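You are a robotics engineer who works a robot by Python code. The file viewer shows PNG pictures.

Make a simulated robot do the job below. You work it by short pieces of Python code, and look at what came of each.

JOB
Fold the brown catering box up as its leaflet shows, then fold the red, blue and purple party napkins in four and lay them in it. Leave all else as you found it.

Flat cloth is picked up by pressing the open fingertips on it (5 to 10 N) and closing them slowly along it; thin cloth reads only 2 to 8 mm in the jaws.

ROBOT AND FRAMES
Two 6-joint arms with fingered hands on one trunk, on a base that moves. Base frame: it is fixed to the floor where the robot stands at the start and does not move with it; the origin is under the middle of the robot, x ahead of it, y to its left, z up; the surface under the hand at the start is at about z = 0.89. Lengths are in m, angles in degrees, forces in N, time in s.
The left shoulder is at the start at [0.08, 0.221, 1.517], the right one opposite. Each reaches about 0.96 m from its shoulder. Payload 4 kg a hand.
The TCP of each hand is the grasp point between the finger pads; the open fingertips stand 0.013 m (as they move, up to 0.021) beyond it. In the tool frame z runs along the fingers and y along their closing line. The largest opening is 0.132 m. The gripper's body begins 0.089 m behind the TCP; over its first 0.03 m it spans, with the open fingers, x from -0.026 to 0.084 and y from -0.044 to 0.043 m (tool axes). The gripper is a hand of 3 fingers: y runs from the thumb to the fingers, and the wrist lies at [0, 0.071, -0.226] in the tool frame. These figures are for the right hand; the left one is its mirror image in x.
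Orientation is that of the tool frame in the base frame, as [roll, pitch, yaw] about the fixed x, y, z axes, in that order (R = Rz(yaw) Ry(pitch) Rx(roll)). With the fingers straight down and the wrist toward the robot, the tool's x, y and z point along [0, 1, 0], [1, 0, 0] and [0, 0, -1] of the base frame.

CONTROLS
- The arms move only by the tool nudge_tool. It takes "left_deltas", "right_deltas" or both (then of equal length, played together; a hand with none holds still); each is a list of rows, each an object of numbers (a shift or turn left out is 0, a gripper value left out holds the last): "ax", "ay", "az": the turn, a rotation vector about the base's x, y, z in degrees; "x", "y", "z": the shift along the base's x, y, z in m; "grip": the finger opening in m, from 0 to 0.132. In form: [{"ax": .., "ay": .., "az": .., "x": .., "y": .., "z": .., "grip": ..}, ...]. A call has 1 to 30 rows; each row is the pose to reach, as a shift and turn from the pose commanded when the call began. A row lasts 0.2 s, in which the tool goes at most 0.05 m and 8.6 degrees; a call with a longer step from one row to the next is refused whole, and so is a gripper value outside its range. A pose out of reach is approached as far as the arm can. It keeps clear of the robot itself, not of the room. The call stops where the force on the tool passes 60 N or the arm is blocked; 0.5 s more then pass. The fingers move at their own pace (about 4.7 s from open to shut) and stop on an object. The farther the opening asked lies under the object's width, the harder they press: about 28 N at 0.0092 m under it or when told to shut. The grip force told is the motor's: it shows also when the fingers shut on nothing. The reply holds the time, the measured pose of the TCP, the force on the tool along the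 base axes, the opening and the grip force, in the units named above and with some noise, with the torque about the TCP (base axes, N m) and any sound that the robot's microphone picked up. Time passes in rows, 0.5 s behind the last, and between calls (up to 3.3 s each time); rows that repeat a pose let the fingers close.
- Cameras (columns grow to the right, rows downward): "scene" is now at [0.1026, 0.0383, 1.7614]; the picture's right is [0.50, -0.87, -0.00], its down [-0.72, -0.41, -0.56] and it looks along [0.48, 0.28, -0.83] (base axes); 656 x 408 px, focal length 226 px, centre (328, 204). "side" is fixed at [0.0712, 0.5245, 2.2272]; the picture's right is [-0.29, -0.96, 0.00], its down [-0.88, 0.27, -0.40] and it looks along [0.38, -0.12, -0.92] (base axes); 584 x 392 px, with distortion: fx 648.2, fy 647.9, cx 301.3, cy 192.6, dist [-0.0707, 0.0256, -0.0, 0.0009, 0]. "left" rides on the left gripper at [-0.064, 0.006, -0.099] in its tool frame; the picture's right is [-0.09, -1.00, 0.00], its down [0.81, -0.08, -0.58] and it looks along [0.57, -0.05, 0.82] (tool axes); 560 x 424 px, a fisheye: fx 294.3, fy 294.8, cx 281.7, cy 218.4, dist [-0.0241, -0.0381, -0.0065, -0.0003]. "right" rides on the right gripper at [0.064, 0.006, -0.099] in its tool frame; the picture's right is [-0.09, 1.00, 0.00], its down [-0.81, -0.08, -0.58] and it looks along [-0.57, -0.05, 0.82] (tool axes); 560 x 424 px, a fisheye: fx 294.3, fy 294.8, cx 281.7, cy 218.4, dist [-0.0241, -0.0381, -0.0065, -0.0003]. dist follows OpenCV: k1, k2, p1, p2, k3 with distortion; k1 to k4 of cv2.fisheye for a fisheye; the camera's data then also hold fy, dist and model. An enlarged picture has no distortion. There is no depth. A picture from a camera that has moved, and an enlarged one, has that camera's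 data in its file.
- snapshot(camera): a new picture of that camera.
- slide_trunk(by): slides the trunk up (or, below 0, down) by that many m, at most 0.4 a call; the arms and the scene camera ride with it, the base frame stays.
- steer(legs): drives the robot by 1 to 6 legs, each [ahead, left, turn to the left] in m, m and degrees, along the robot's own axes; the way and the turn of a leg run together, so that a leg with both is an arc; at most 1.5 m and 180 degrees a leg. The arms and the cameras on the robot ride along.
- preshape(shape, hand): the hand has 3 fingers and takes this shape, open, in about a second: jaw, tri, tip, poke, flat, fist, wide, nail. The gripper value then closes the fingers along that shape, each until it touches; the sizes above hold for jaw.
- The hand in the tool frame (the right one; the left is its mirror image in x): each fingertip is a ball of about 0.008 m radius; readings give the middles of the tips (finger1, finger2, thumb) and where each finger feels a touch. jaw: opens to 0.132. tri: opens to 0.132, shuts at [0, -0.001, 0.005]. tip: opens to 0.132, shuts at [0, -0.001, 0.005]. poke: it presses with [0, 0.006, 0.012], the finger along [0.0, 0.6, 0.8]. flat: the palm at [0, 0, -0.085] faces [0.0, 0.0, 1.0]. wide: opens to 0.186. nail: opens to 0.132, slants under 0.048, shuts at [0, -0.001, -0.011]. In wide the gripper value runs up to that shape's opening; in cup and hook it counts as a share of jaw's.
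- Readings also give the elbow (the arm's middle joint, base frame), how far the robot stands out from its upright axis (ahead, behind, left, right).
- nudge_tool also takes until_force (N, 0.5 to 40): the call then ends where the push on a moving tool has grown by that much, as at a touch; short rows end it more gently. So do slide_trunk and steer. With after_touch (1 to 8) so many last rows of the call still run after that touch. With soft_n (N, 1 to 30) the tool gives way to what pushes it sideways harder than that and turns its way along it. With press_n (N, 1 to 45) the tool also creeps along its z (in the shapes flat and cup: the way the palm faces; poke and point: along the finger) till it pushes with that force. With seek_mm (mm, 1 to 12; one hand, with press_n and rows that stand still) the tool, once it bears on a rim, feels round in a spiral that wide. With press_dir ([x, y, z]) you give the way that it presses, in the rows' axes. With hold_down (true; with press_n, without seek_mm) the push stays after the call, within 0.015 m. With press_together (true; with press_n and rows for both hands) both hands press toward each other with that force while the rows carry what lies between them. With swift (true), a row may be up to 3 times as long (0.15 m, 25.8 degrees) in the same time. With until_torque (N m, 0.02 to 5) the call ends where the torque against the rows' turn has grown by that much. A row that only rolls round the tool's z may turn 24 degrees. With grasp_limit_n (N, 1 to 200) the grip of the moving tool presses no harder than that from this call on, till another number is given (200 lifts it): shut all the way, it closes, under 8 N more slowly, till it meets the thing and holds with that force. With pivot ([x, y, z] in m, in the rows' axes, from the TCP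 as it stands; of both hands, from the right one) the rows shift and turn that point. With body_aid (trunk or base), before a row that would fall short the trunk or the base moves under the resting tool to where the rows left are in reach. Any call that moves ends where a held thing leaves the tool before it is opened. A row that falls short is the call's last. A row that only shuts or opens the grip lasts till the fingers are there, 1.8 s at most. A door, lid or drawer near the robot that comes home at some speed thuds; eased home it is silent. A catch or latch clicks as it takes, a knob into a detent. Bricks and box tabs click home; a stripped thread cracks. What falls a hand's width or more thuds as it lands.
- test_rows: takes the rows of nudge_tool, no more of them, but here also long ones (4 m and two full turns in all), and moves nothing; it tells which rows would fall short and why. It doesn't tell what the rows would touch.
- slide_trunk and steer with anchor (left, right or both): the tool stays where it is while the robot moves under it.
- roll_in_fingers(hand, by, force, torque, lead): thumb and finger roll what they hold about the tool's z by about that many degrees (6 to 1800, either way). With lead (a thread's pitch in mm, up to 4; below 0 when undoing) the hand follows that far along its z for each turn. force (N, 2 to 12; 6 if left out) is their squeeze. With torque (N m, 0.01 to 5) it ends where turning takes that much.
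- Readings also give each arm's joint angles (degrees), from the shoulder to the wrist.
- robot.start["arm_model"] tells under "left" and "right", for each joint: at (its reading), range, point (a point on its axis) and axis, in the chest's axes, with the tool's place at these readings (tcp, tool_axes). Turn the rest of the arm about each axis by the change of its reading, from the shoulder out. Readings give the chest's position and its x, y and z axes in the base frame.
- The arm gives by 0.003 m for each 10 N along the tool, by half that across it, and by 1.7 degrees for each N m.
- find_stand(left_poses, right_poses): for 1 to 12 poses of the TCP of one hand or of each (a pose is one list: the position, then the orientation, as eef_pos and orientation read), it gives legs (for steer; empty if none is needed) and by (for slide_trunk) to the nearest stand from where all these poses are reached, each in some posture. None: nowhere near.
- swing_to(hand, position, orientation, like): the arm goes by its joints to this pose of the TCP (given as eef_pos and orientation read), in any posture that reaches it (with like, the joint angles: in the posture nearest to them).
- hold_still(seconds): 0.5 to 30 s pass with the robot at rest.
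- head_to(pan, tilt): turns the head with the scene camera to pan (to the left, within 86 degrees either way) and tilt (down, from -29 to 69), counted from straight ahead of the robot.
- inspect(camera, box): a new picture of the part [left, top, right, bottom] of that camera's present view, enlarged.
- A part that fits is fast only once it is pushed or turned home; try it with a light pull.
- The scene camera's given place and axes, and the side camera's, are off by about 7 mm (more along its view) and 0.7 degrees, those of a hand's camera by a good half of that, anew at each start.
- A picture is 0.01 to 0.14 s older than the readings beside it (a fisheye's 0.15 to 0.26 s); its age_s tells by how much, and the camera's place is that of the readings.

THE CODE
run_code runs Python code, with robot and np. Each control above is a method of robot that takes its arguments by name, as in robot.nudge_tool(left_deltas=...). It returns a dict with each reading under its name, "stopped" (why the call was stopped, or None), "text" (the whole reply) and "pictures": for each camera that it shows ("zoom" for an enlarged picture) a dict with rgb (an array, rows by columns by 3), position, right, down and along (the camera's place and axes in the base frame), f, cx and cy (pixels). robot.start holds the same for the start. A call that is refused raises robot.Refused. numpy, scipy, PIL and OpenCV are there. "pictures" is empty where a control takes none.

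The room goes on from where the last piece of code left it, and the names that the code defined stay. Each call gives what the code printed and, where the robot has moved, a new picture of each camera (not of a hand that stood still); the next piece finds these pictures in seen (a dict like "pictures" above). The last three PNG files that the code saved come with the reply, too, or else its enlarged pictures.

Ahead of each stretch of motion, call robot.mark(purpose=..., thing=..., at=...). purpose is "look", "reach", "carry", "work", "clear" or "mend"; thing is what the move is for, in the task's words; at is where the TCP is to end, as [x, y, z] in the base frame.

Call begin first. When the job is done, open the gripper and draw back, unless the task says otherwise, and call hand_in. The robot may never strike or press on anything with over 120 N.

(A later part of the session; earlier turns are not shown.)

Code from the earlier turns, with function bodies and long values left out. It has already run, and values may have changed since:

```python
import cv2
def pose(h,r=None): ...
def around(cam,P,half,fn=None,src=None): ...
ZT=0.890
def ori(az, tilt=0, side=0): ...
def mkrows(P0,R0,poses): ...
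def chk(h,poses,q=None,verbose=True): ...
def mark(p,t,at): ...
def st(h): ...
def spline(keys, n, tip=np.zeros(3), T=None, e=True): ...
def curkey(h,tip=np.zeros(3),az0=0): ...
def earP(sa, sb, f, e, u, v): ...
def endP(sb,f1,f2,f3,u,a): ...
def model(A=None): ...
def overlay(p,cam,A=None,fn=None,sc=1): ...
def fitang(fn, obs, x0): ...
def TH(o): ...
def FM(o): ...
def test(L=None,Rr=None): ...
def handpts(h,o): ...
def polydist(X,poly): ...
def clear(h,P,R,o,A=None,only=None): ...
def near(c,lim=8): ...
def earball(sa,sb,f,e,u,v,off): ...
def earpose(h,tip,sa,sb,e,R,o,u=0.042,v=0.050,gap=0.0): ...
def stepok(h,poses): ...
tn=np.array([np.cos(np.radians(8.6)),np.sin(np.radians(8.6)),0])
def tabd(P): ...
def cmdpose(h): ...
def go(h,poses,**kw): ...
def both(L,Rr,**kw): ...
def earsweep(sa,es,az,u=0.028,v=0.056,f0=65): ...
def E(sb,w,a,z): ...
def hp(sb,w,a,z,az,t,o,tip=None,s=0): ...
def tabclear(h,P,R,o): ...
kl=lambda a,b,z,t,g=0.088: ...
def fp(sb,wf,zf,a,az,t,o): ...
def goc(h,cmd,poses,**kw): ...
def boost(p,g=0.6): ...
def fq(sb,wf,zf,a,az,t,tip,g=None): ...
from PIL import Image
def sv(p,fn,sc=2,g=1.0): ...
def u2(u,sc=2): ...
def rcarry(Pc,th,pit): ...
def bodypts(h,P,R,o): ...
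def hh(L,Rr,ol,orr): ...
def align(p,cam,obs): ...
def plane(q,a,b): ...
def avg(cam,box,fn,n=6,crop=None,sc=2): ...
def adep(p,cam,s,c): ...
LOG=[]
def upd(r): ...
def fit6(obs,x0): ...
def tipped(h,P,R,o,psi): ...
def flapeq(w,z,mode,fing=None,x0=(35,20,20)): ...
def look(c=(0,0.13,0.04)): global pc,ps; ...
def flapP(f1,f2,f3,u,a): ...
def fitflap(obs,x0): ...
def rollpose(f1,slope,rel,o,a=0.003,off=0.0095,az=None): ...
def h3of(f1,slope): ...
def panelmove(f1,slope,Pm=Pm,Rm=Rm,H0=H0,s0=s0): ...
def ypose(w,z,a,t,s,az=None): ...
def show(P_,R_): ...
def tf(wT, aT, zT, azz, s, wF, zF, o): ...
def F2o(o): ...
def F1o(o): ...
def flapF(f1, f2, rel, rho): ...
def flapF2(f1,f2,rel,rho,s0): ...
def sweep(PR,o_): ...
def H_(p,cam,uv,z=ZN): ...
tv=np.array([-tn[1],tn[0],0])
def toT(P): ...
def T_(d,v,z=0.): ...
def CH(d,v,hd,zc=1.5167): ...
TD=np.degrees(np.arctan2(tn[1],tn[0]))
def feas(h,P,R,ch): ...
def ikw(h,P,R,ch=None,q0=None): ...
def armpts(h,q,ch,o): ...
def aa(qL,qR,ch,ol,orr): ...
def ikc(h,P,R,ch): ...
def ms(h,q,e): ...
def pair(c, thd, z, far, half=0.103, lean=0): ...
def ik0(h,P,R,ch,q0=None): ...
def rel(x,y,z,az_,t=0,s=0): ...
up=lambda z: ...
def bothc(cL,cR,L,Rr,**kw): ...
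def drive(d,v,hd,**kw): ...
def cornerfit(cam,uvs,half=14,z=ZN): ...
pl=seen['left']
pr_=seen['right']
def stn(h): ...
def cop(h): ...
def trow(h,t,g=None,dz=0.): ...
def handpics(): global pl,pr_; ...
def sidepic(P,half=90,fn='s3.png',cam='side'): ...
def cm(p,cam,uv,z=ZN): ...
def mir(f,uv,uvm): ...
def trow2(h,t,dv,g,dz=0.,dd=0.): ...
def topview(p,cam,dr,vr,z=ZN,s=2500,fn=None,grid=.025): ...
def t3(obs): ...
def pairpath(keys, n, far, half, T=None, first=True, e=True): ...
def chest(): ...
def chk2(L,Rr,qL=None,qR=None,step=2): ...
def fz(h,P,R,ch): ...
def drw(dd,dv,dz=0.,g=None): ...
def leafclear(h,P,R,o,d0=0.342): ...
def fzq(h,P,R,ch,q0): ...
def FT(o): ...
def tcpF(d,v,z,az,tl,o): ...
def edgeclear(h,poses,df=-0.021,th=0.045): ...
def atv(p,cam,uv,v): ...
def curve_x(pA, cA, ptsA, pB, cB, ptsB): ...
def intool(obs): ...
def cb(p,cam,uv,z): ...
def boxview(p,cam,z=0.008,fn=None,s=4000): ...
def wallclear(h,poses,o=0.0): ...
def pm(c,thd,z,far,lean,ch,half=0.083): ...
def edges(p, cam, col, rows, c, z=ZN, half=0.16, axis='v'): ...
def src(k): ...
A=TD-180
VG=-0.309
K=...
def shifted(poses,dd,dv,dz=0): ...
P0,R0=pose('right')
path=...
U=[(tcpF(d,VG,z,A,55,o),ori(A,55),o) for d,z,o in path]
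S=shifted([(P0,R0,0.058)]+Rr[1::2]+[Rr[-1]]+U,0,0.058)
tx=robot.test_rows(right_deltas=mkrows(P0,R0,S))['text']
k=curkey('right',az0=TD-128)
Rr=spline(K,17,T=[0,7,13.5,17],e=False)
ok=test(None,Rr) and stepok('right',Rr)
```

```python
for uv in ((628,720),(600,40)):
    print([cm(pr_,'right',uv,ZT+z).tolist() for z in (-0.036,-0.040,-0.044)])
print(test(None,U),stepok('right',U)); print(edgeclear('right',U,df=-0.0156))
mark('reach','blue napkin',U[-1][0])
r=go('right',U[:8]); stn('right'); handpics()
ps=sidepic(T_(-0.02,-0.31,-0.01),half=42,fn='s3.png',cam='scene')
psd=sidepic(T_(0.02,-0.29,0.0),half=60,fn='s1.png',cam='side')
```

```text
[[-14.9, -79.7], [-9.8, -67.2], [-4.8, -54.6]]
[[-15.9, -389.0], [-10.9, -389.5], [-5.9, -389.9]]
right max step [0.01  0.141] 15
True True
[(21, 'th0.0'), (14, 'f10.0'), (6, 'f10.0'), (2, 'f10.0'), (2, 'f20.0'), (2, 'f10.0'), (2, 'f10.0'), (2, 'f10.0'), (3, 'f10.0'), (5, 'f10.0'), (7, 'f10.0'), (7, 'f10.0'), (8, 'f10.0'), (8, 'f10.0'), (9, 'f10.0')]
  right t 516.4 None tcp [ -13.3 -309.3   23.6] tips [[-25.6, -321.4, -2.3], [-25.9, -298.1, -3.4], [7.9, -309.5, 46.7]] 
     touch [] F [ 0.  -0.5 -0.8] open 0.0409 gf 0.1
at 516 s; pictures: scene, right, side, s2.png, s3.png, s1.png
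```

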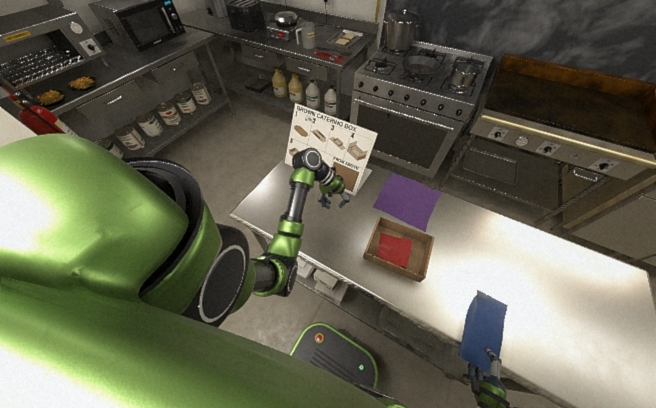

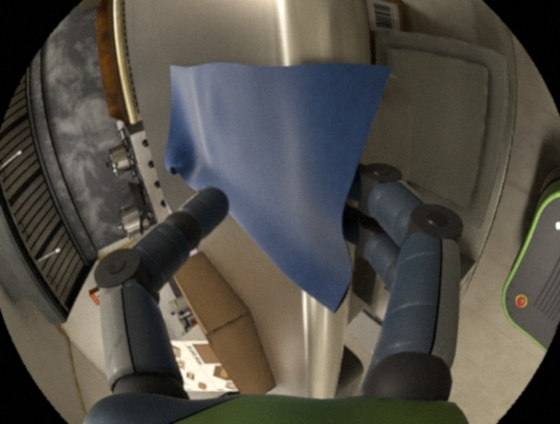

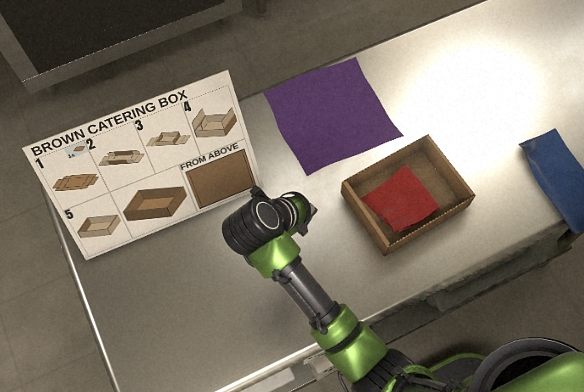

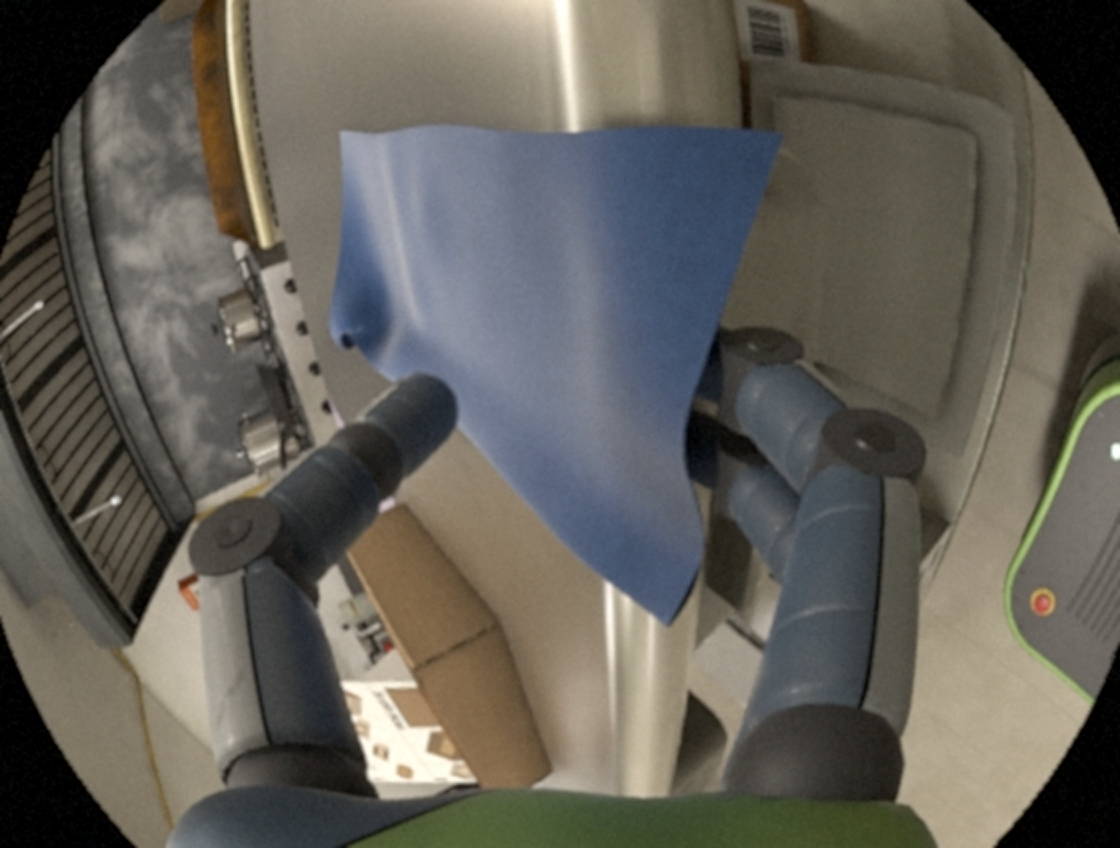

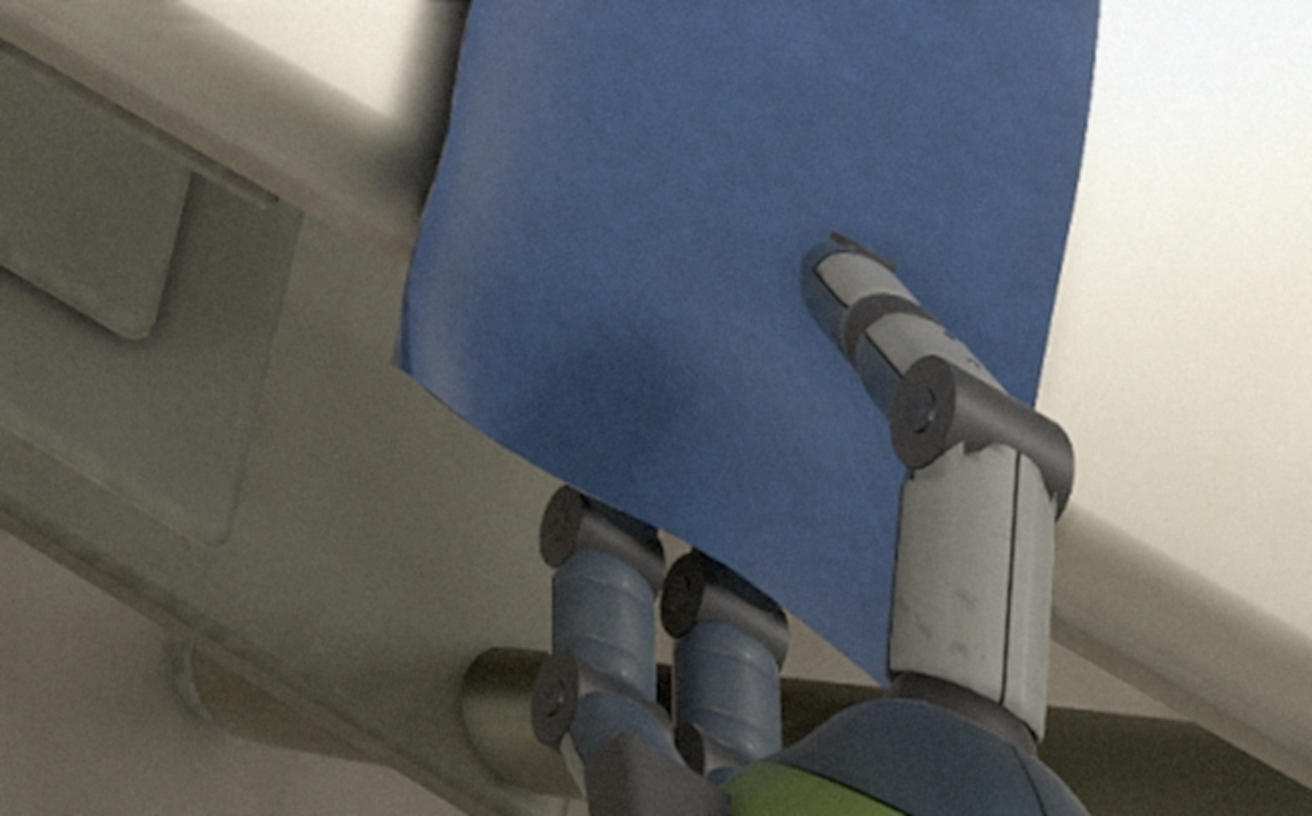

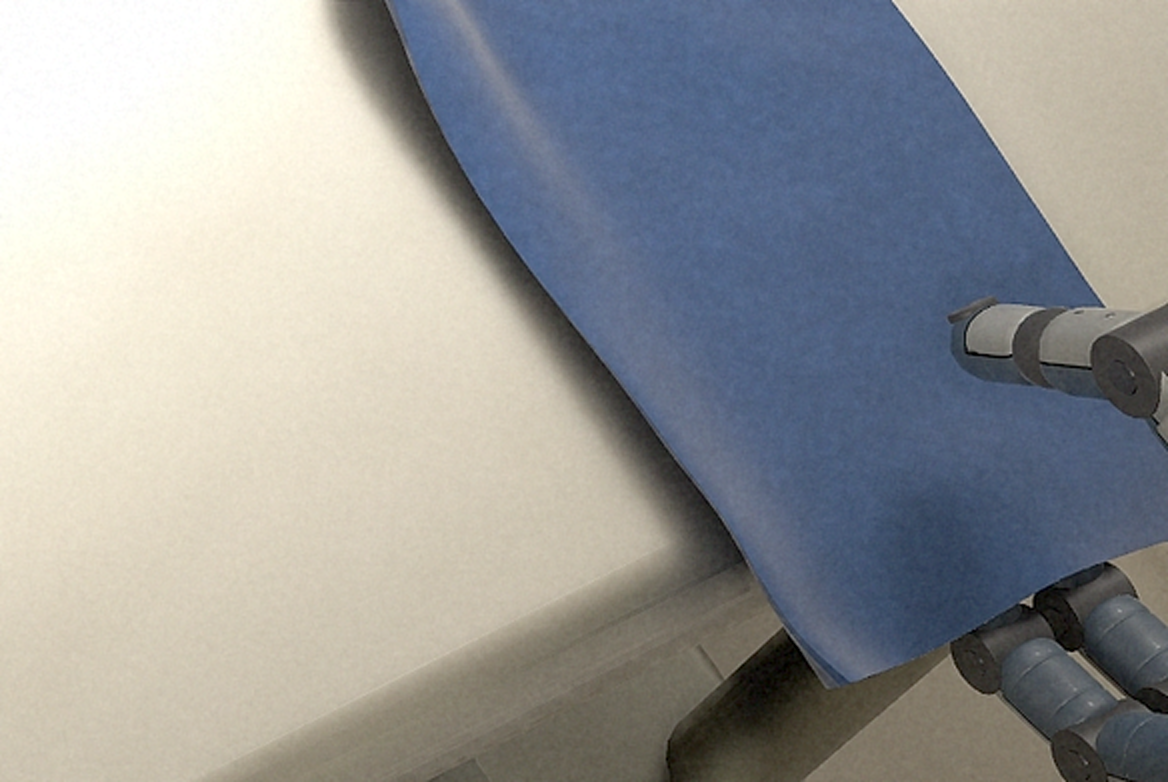

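```python
U2=U[8:]+[(U[-1][0],U[-1][1],0.0)]
r=go('right',U2,grasp_limit_n=12); stn('right'); handpics()
ps=sidepic(T_(-0.02,-0.31,0.01),half=42,fn='s3.png',cam='scene')
psd=sidepic(T_(0.02,-0.29,0.0),half=60,fn='s1.png',cam='side')
print(r['trunk travel left (down, up)'])
```

```text
right t 520.1 None tcp [ -14.4 -309.6   28.6] tips [[-13.2, -321.5, 20.4], [-11.4, -297.3, 21.3], [-5.8, -310.1, 31.8]] 
     touch [] F [-0.1 -0.4 -0.8] open 0.0 gf 12.2
[-0.77, 0.07]
at 520 s; pictures: scene, right, side, s2.png, s3.png, s1.png
```

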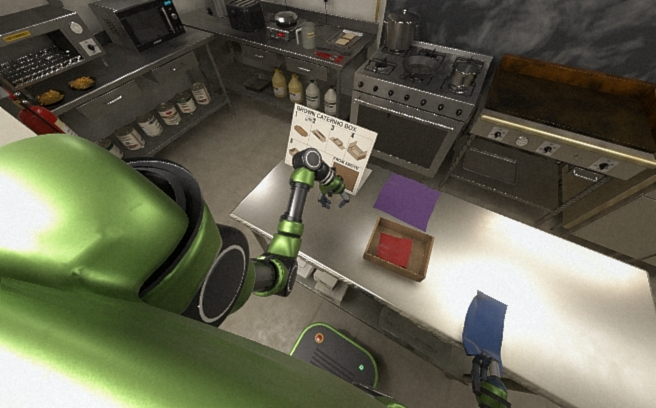

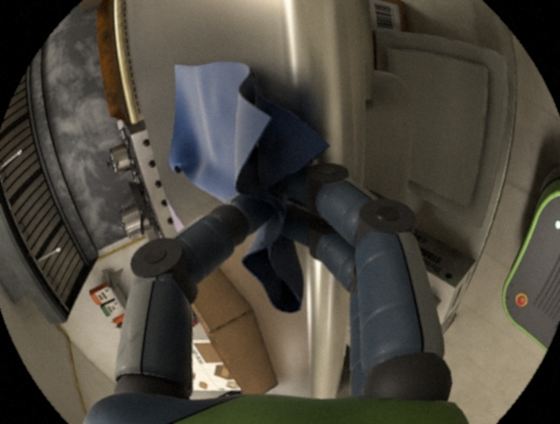

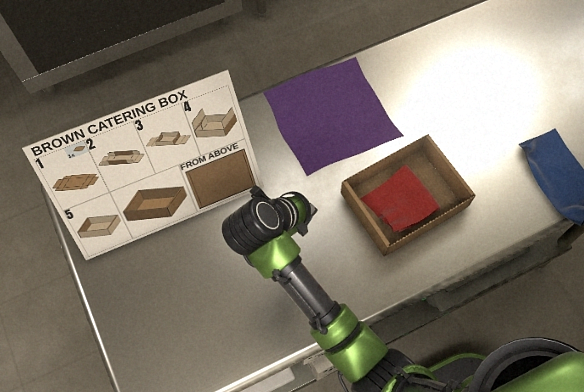

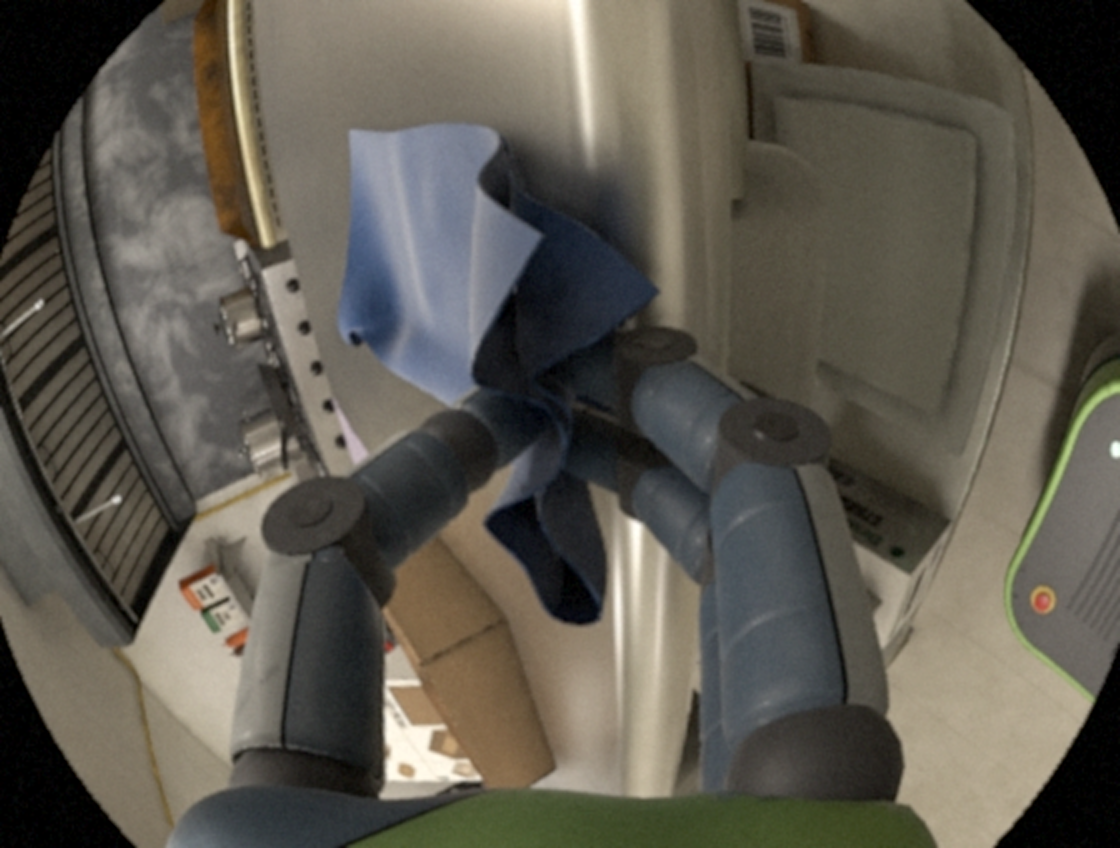

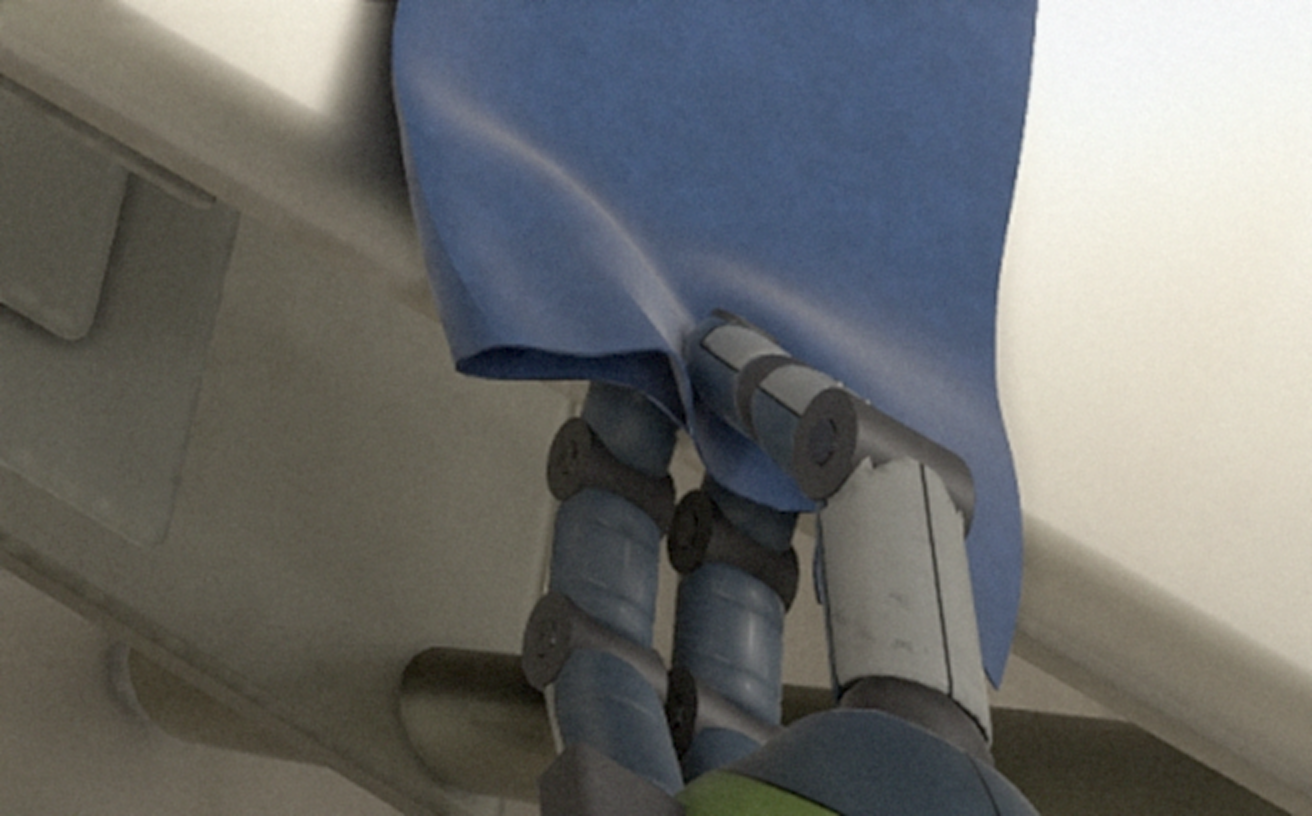

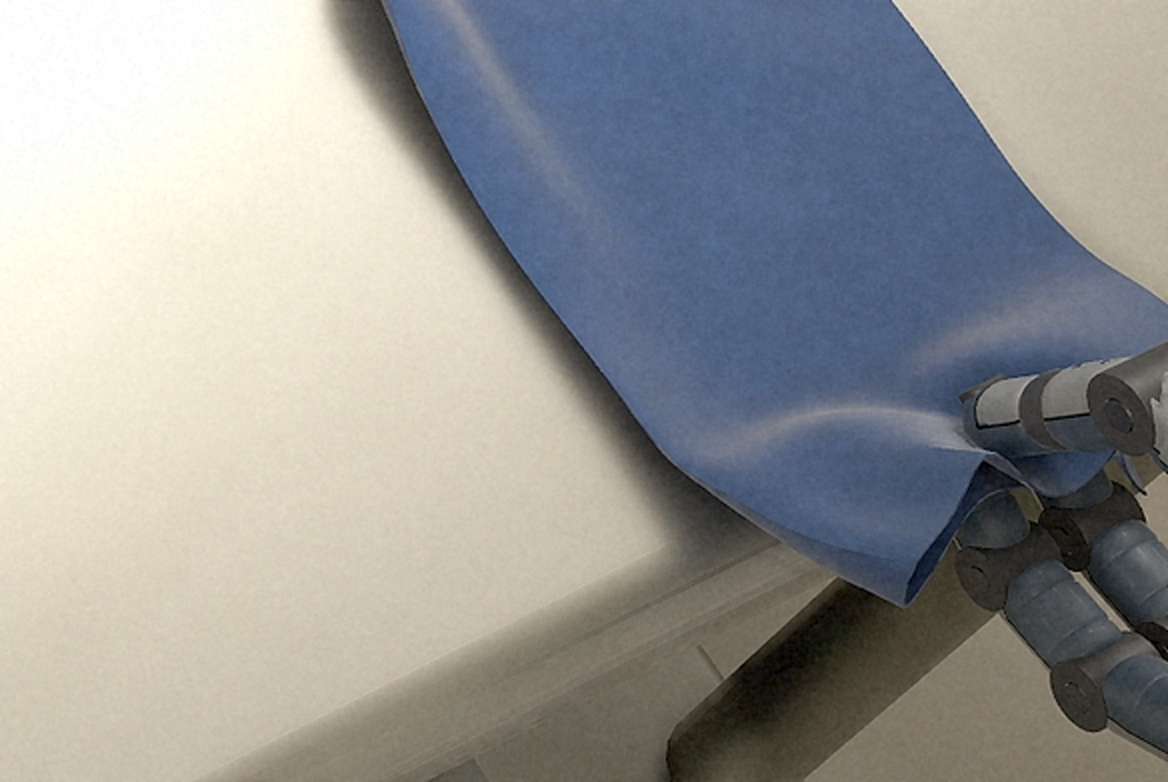

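```python
mark('carry','blue napkin',T_(0.15,-0.25,0.29))
r=upd(robot.slide_trunk(by=0.066)); stn('right'); print(r['chest position'])
k=curkey('right',az0=TD-180)
K=[k,(T_(0.047,-0.309,0.18),TD-176,32,0,None),(T_(0.11,-0.295,0.255),TD-168,10,0,None),(T_(0.15,-0.25,0.29),TD-150,0,0,None)]
Rr=spline(K,17,T=[0,5,11,17])
ok=test(None,Rr) and stepok('right',Rr); Q=chk('right',Rr)
if ok:
    r=go('right',Rr); stn('right'); handpics()
    ps=sidepic(T_(0.15,-0.25,0.17),half=60,fn='s1.png',cam='scene')
    pzl=around('left',T_(0.15,-0.25,0.17),90,None,src=pl); Image.fromarray(cv2.resize(boost(pzl,0.8),None,fx=2,fy=2,interpolation=cv2.INTER_CUBIC)).save('s3.png')
```

```text
right t 521.6 None tcp [ -14.3 -309.6   94.4] tips [[-13.1, -321.5, 86.2], [-11.3, -297.3, 87.1], [-5.7, -310.2, 97.6]] 
     touch [] F [-0.2 -0.4 -0.9] open 0.0 gf 11.7
[0.0018, 0.066, 1.5834]
right hand would fall short: row 5, 6, 7, 8, 9, 10, 11, 12, 13, 14, 15, 16, 17 (row 5: the arm would meet the robot's body; short by 0.021 m and 5.0 degrees; another posture of the arm reaches the last pose; with body_aid the robot looks for a place from which the rows are in reach)
right fingertips at the last pose, as now bent (base frame): [[0.547, -0.183, 1.174], [0.533, -0.164, 1.174], [0.549, -0.166, 1.175]]
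right bad [] min margin 15.9 end [ 19.   9. 120.  30. -99. 143.]
at 522 s; pictures: scene, right, left, side
```

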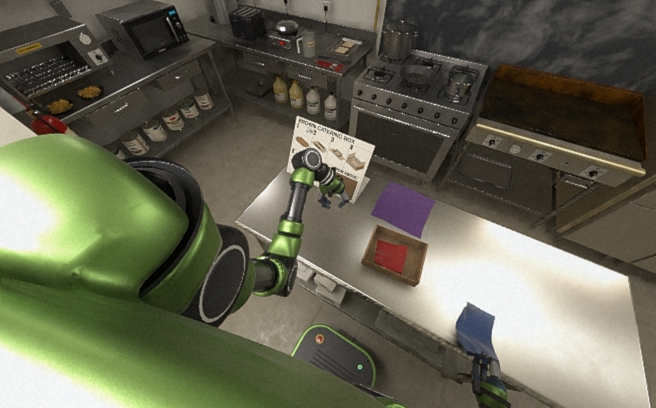

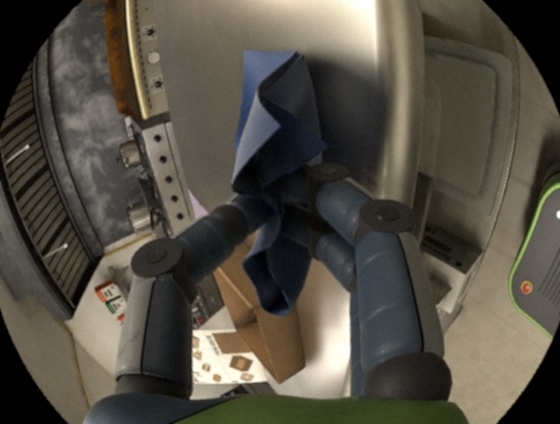

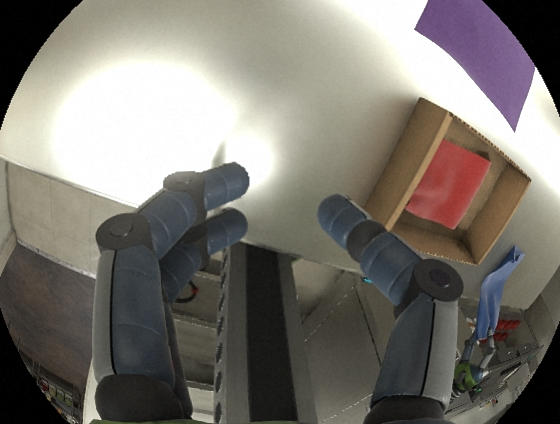

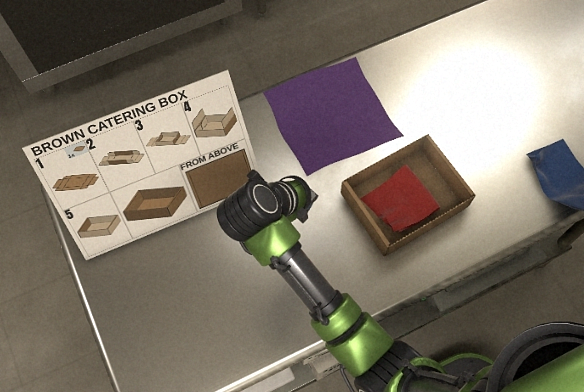

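```python
cands={
'a':[(T_(0.055,-0.318,0.155),TD-174,34),(T_(0.125,-0.305,0.24),TD-163,10),(T_(0.16,-0.25,0.29),TD-148,0)],
'b':[(T_(0.06,-0.325,0.145),TD-172,36),(T_(0.13,-0.31,0.235),TD-160,11),(T_(0.16,-0.25,0.29),TD-146,0)],
'c':[(T_(0.065,-0.335,0.145),TD-170,35),(T_(0.135,-0.32,0.23),TD-158,11),(T_(0.16,-0.25,0.29),TD-145,0)],
}
for n,c in cands.items():
    K=[k]+[(P,az,tl,0,None) for P,az,tl in c]
    Rr=spline(K,17,T=[0,5.5,11,17]); tx=robot.test_rows(right_deltas=mkrows(*pose('right'),Rr))['text']; print(n,tx[:140].replace('\n',' ')); Q=chk('right',Rr); print(Q[:,1].round(0))
```

```text
a every row is in reach right fingertips at the last pose, as now bent (base frame): [[0.557, -0.182, 1.174], [0.542, -0.163, 1.174], [0.559, 
right bad [] min margin 15.7 end [ 19.  11. 118.  30. -99. 142.]
[-28. -28. -28. -27. -25. -23. -19. -14.  -8.  -3.   1.   4.   6.   8.  10.  10.  11.]
b every row is in reach right fingertips at the last pose, as now bent (base frame): [[0.558, -0.182, 1.174], [0.542, -0.163, 1.174], [0.559, 
right bad [] min margin 14.9 end [  19.   11.  117.   32. -100.  140.]
[-27. -27. -26. -25. -23. -21. -18. -13.  -7.  -2.   2.   4.   7.   9.  10.  11.  11.]
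c every row is in reach right fingertips at the last pose, as now bent (base frame): [[0.558, -0.182, 1.174], [0.542, -0.164, 1.174], [0.559, 
right bad [] min margin 14.5 end [  19.   11.  117.   32. -101.  139.]
[-27. -26. -25. -23. -21. -18. -15. -10.  -5.  -0.   3.   5.   7.   9.  10.  11.  11.]
at 522 s; pictures: scene, side
```

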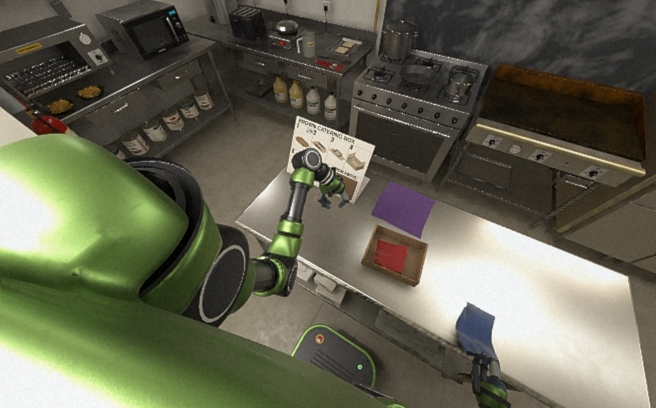

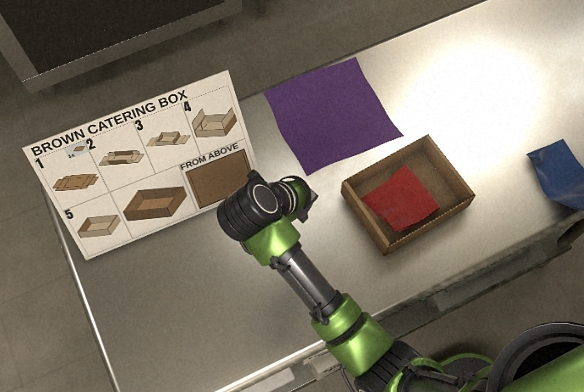

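```python
K=[k]+[(P,az,tl,0,None) for P,az,tl in cands['a']]
Rr=spline(K,17,T=[0,5.5,11,17]); assert stepok('right',Rr)
r=go('right',Rr); stn('right'); handpics()
ps=sidepic(T_(0.16,-0.25,0.17),half=60,fn='s1.png',cam='scene')
pzl=around('left',T_(0.16,-0.25,0.17),70,None,src=pl); Image.fromarray(cv2.resize(boost(pzl,0.8),None,fx=2,fy=2,interpolation=cv2.INTER_CUBIC)).save('s3.png')
```

```text
right max step [0.029 6.833] 17
  right t 525.5 None tcp [ 160.1 -250.1  289.9] tips [[161.3, -263.4, 284.2], [149.9, -242.0, 283.3], [164.6, -247.2, 285.0]] 
     touch [] F [ 0.5 -0.7 -0.6] open 0.0 gf 12.1
at 530 s; pictures: scene, right, side, s2.png, s1.png, s3.png
```

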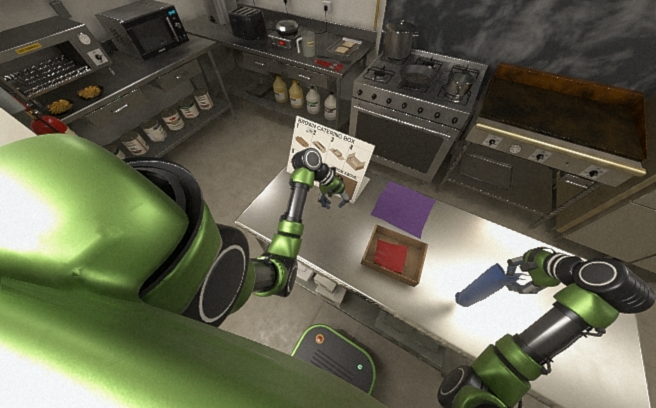

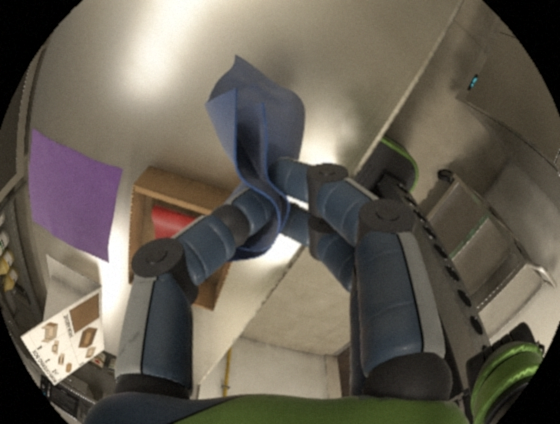

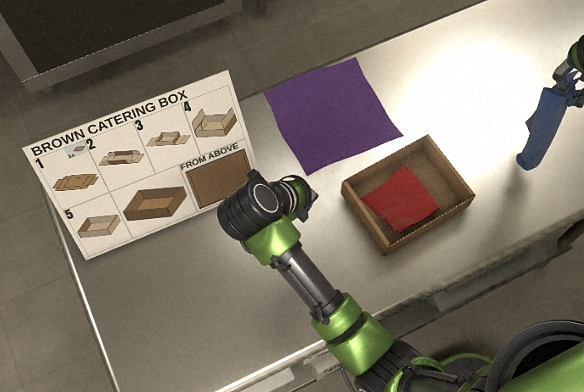

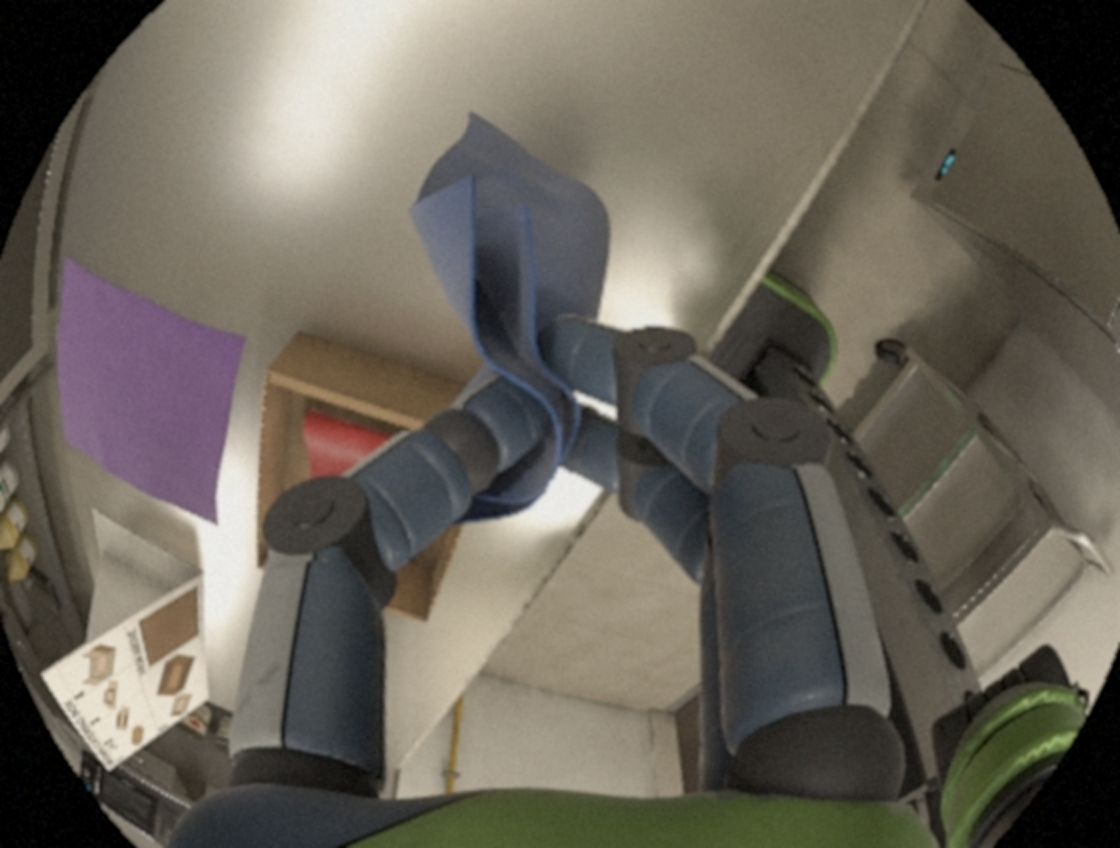

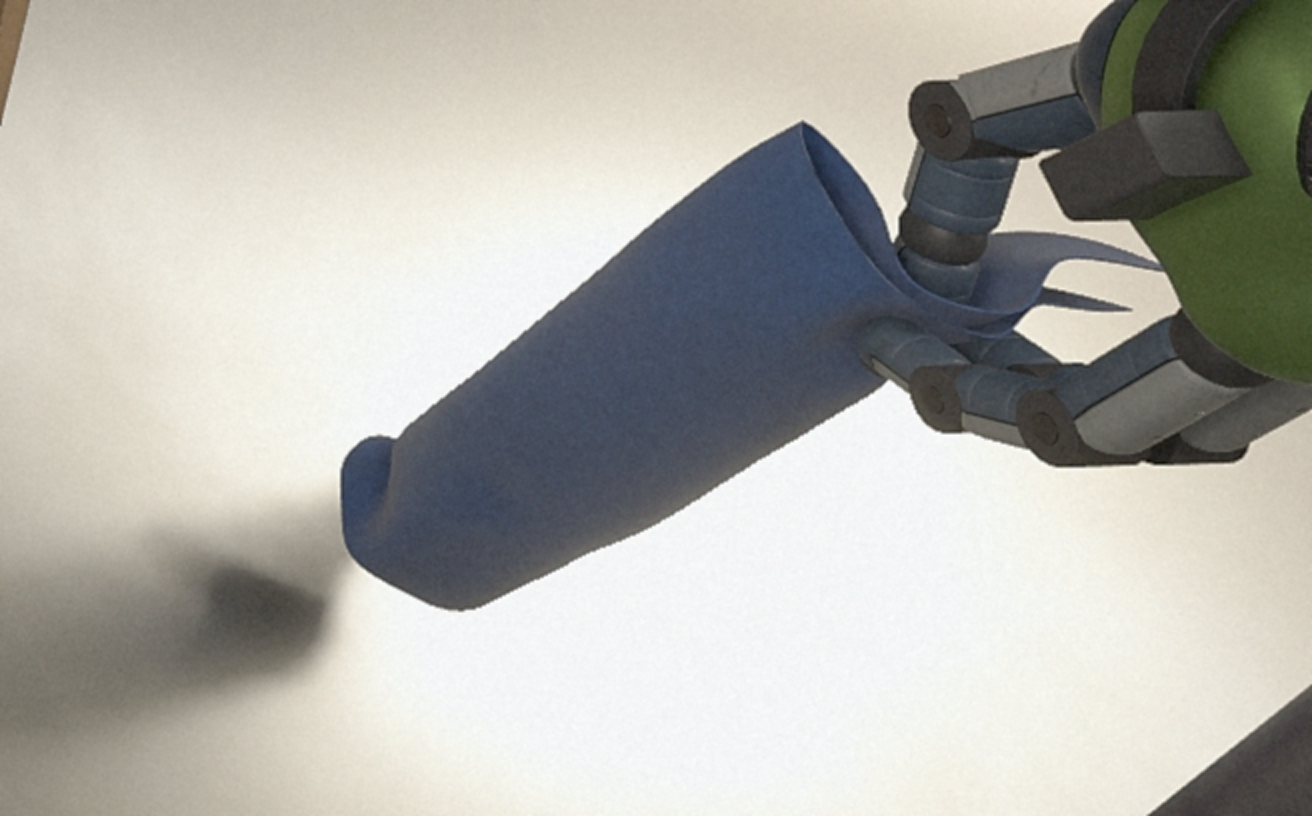

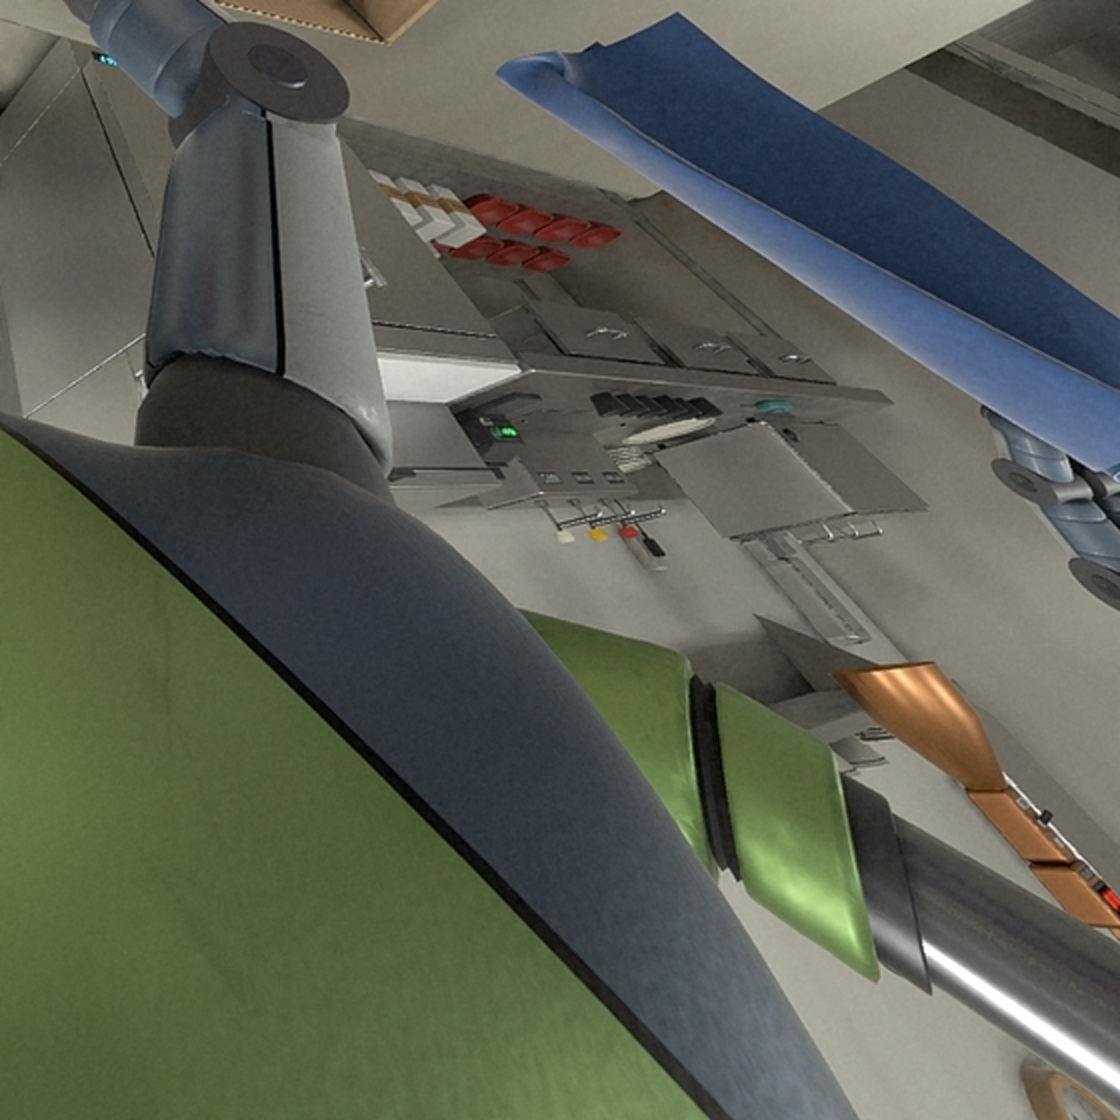

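```python
psd=sidepic(T_(0.16,-0.24,0.08),half=30,fn='s1.png',cam='side')
pzl=around('left',T_(0.17,-0.24,0.07),30,None,src=pl); Image.fromarray(cv2.resize(boost(pzl,0.7),None,fx=2,fy=2,interpolation=cv2.INTER_CUBIC)).save('s2.png')
ps2=sidepic(T_(0.16,-0.25,0.07),half=22,fn='s3.png',cam='scene')
```

```text
at 530 s; pictures: s1.png, s2.png, s3.png
```

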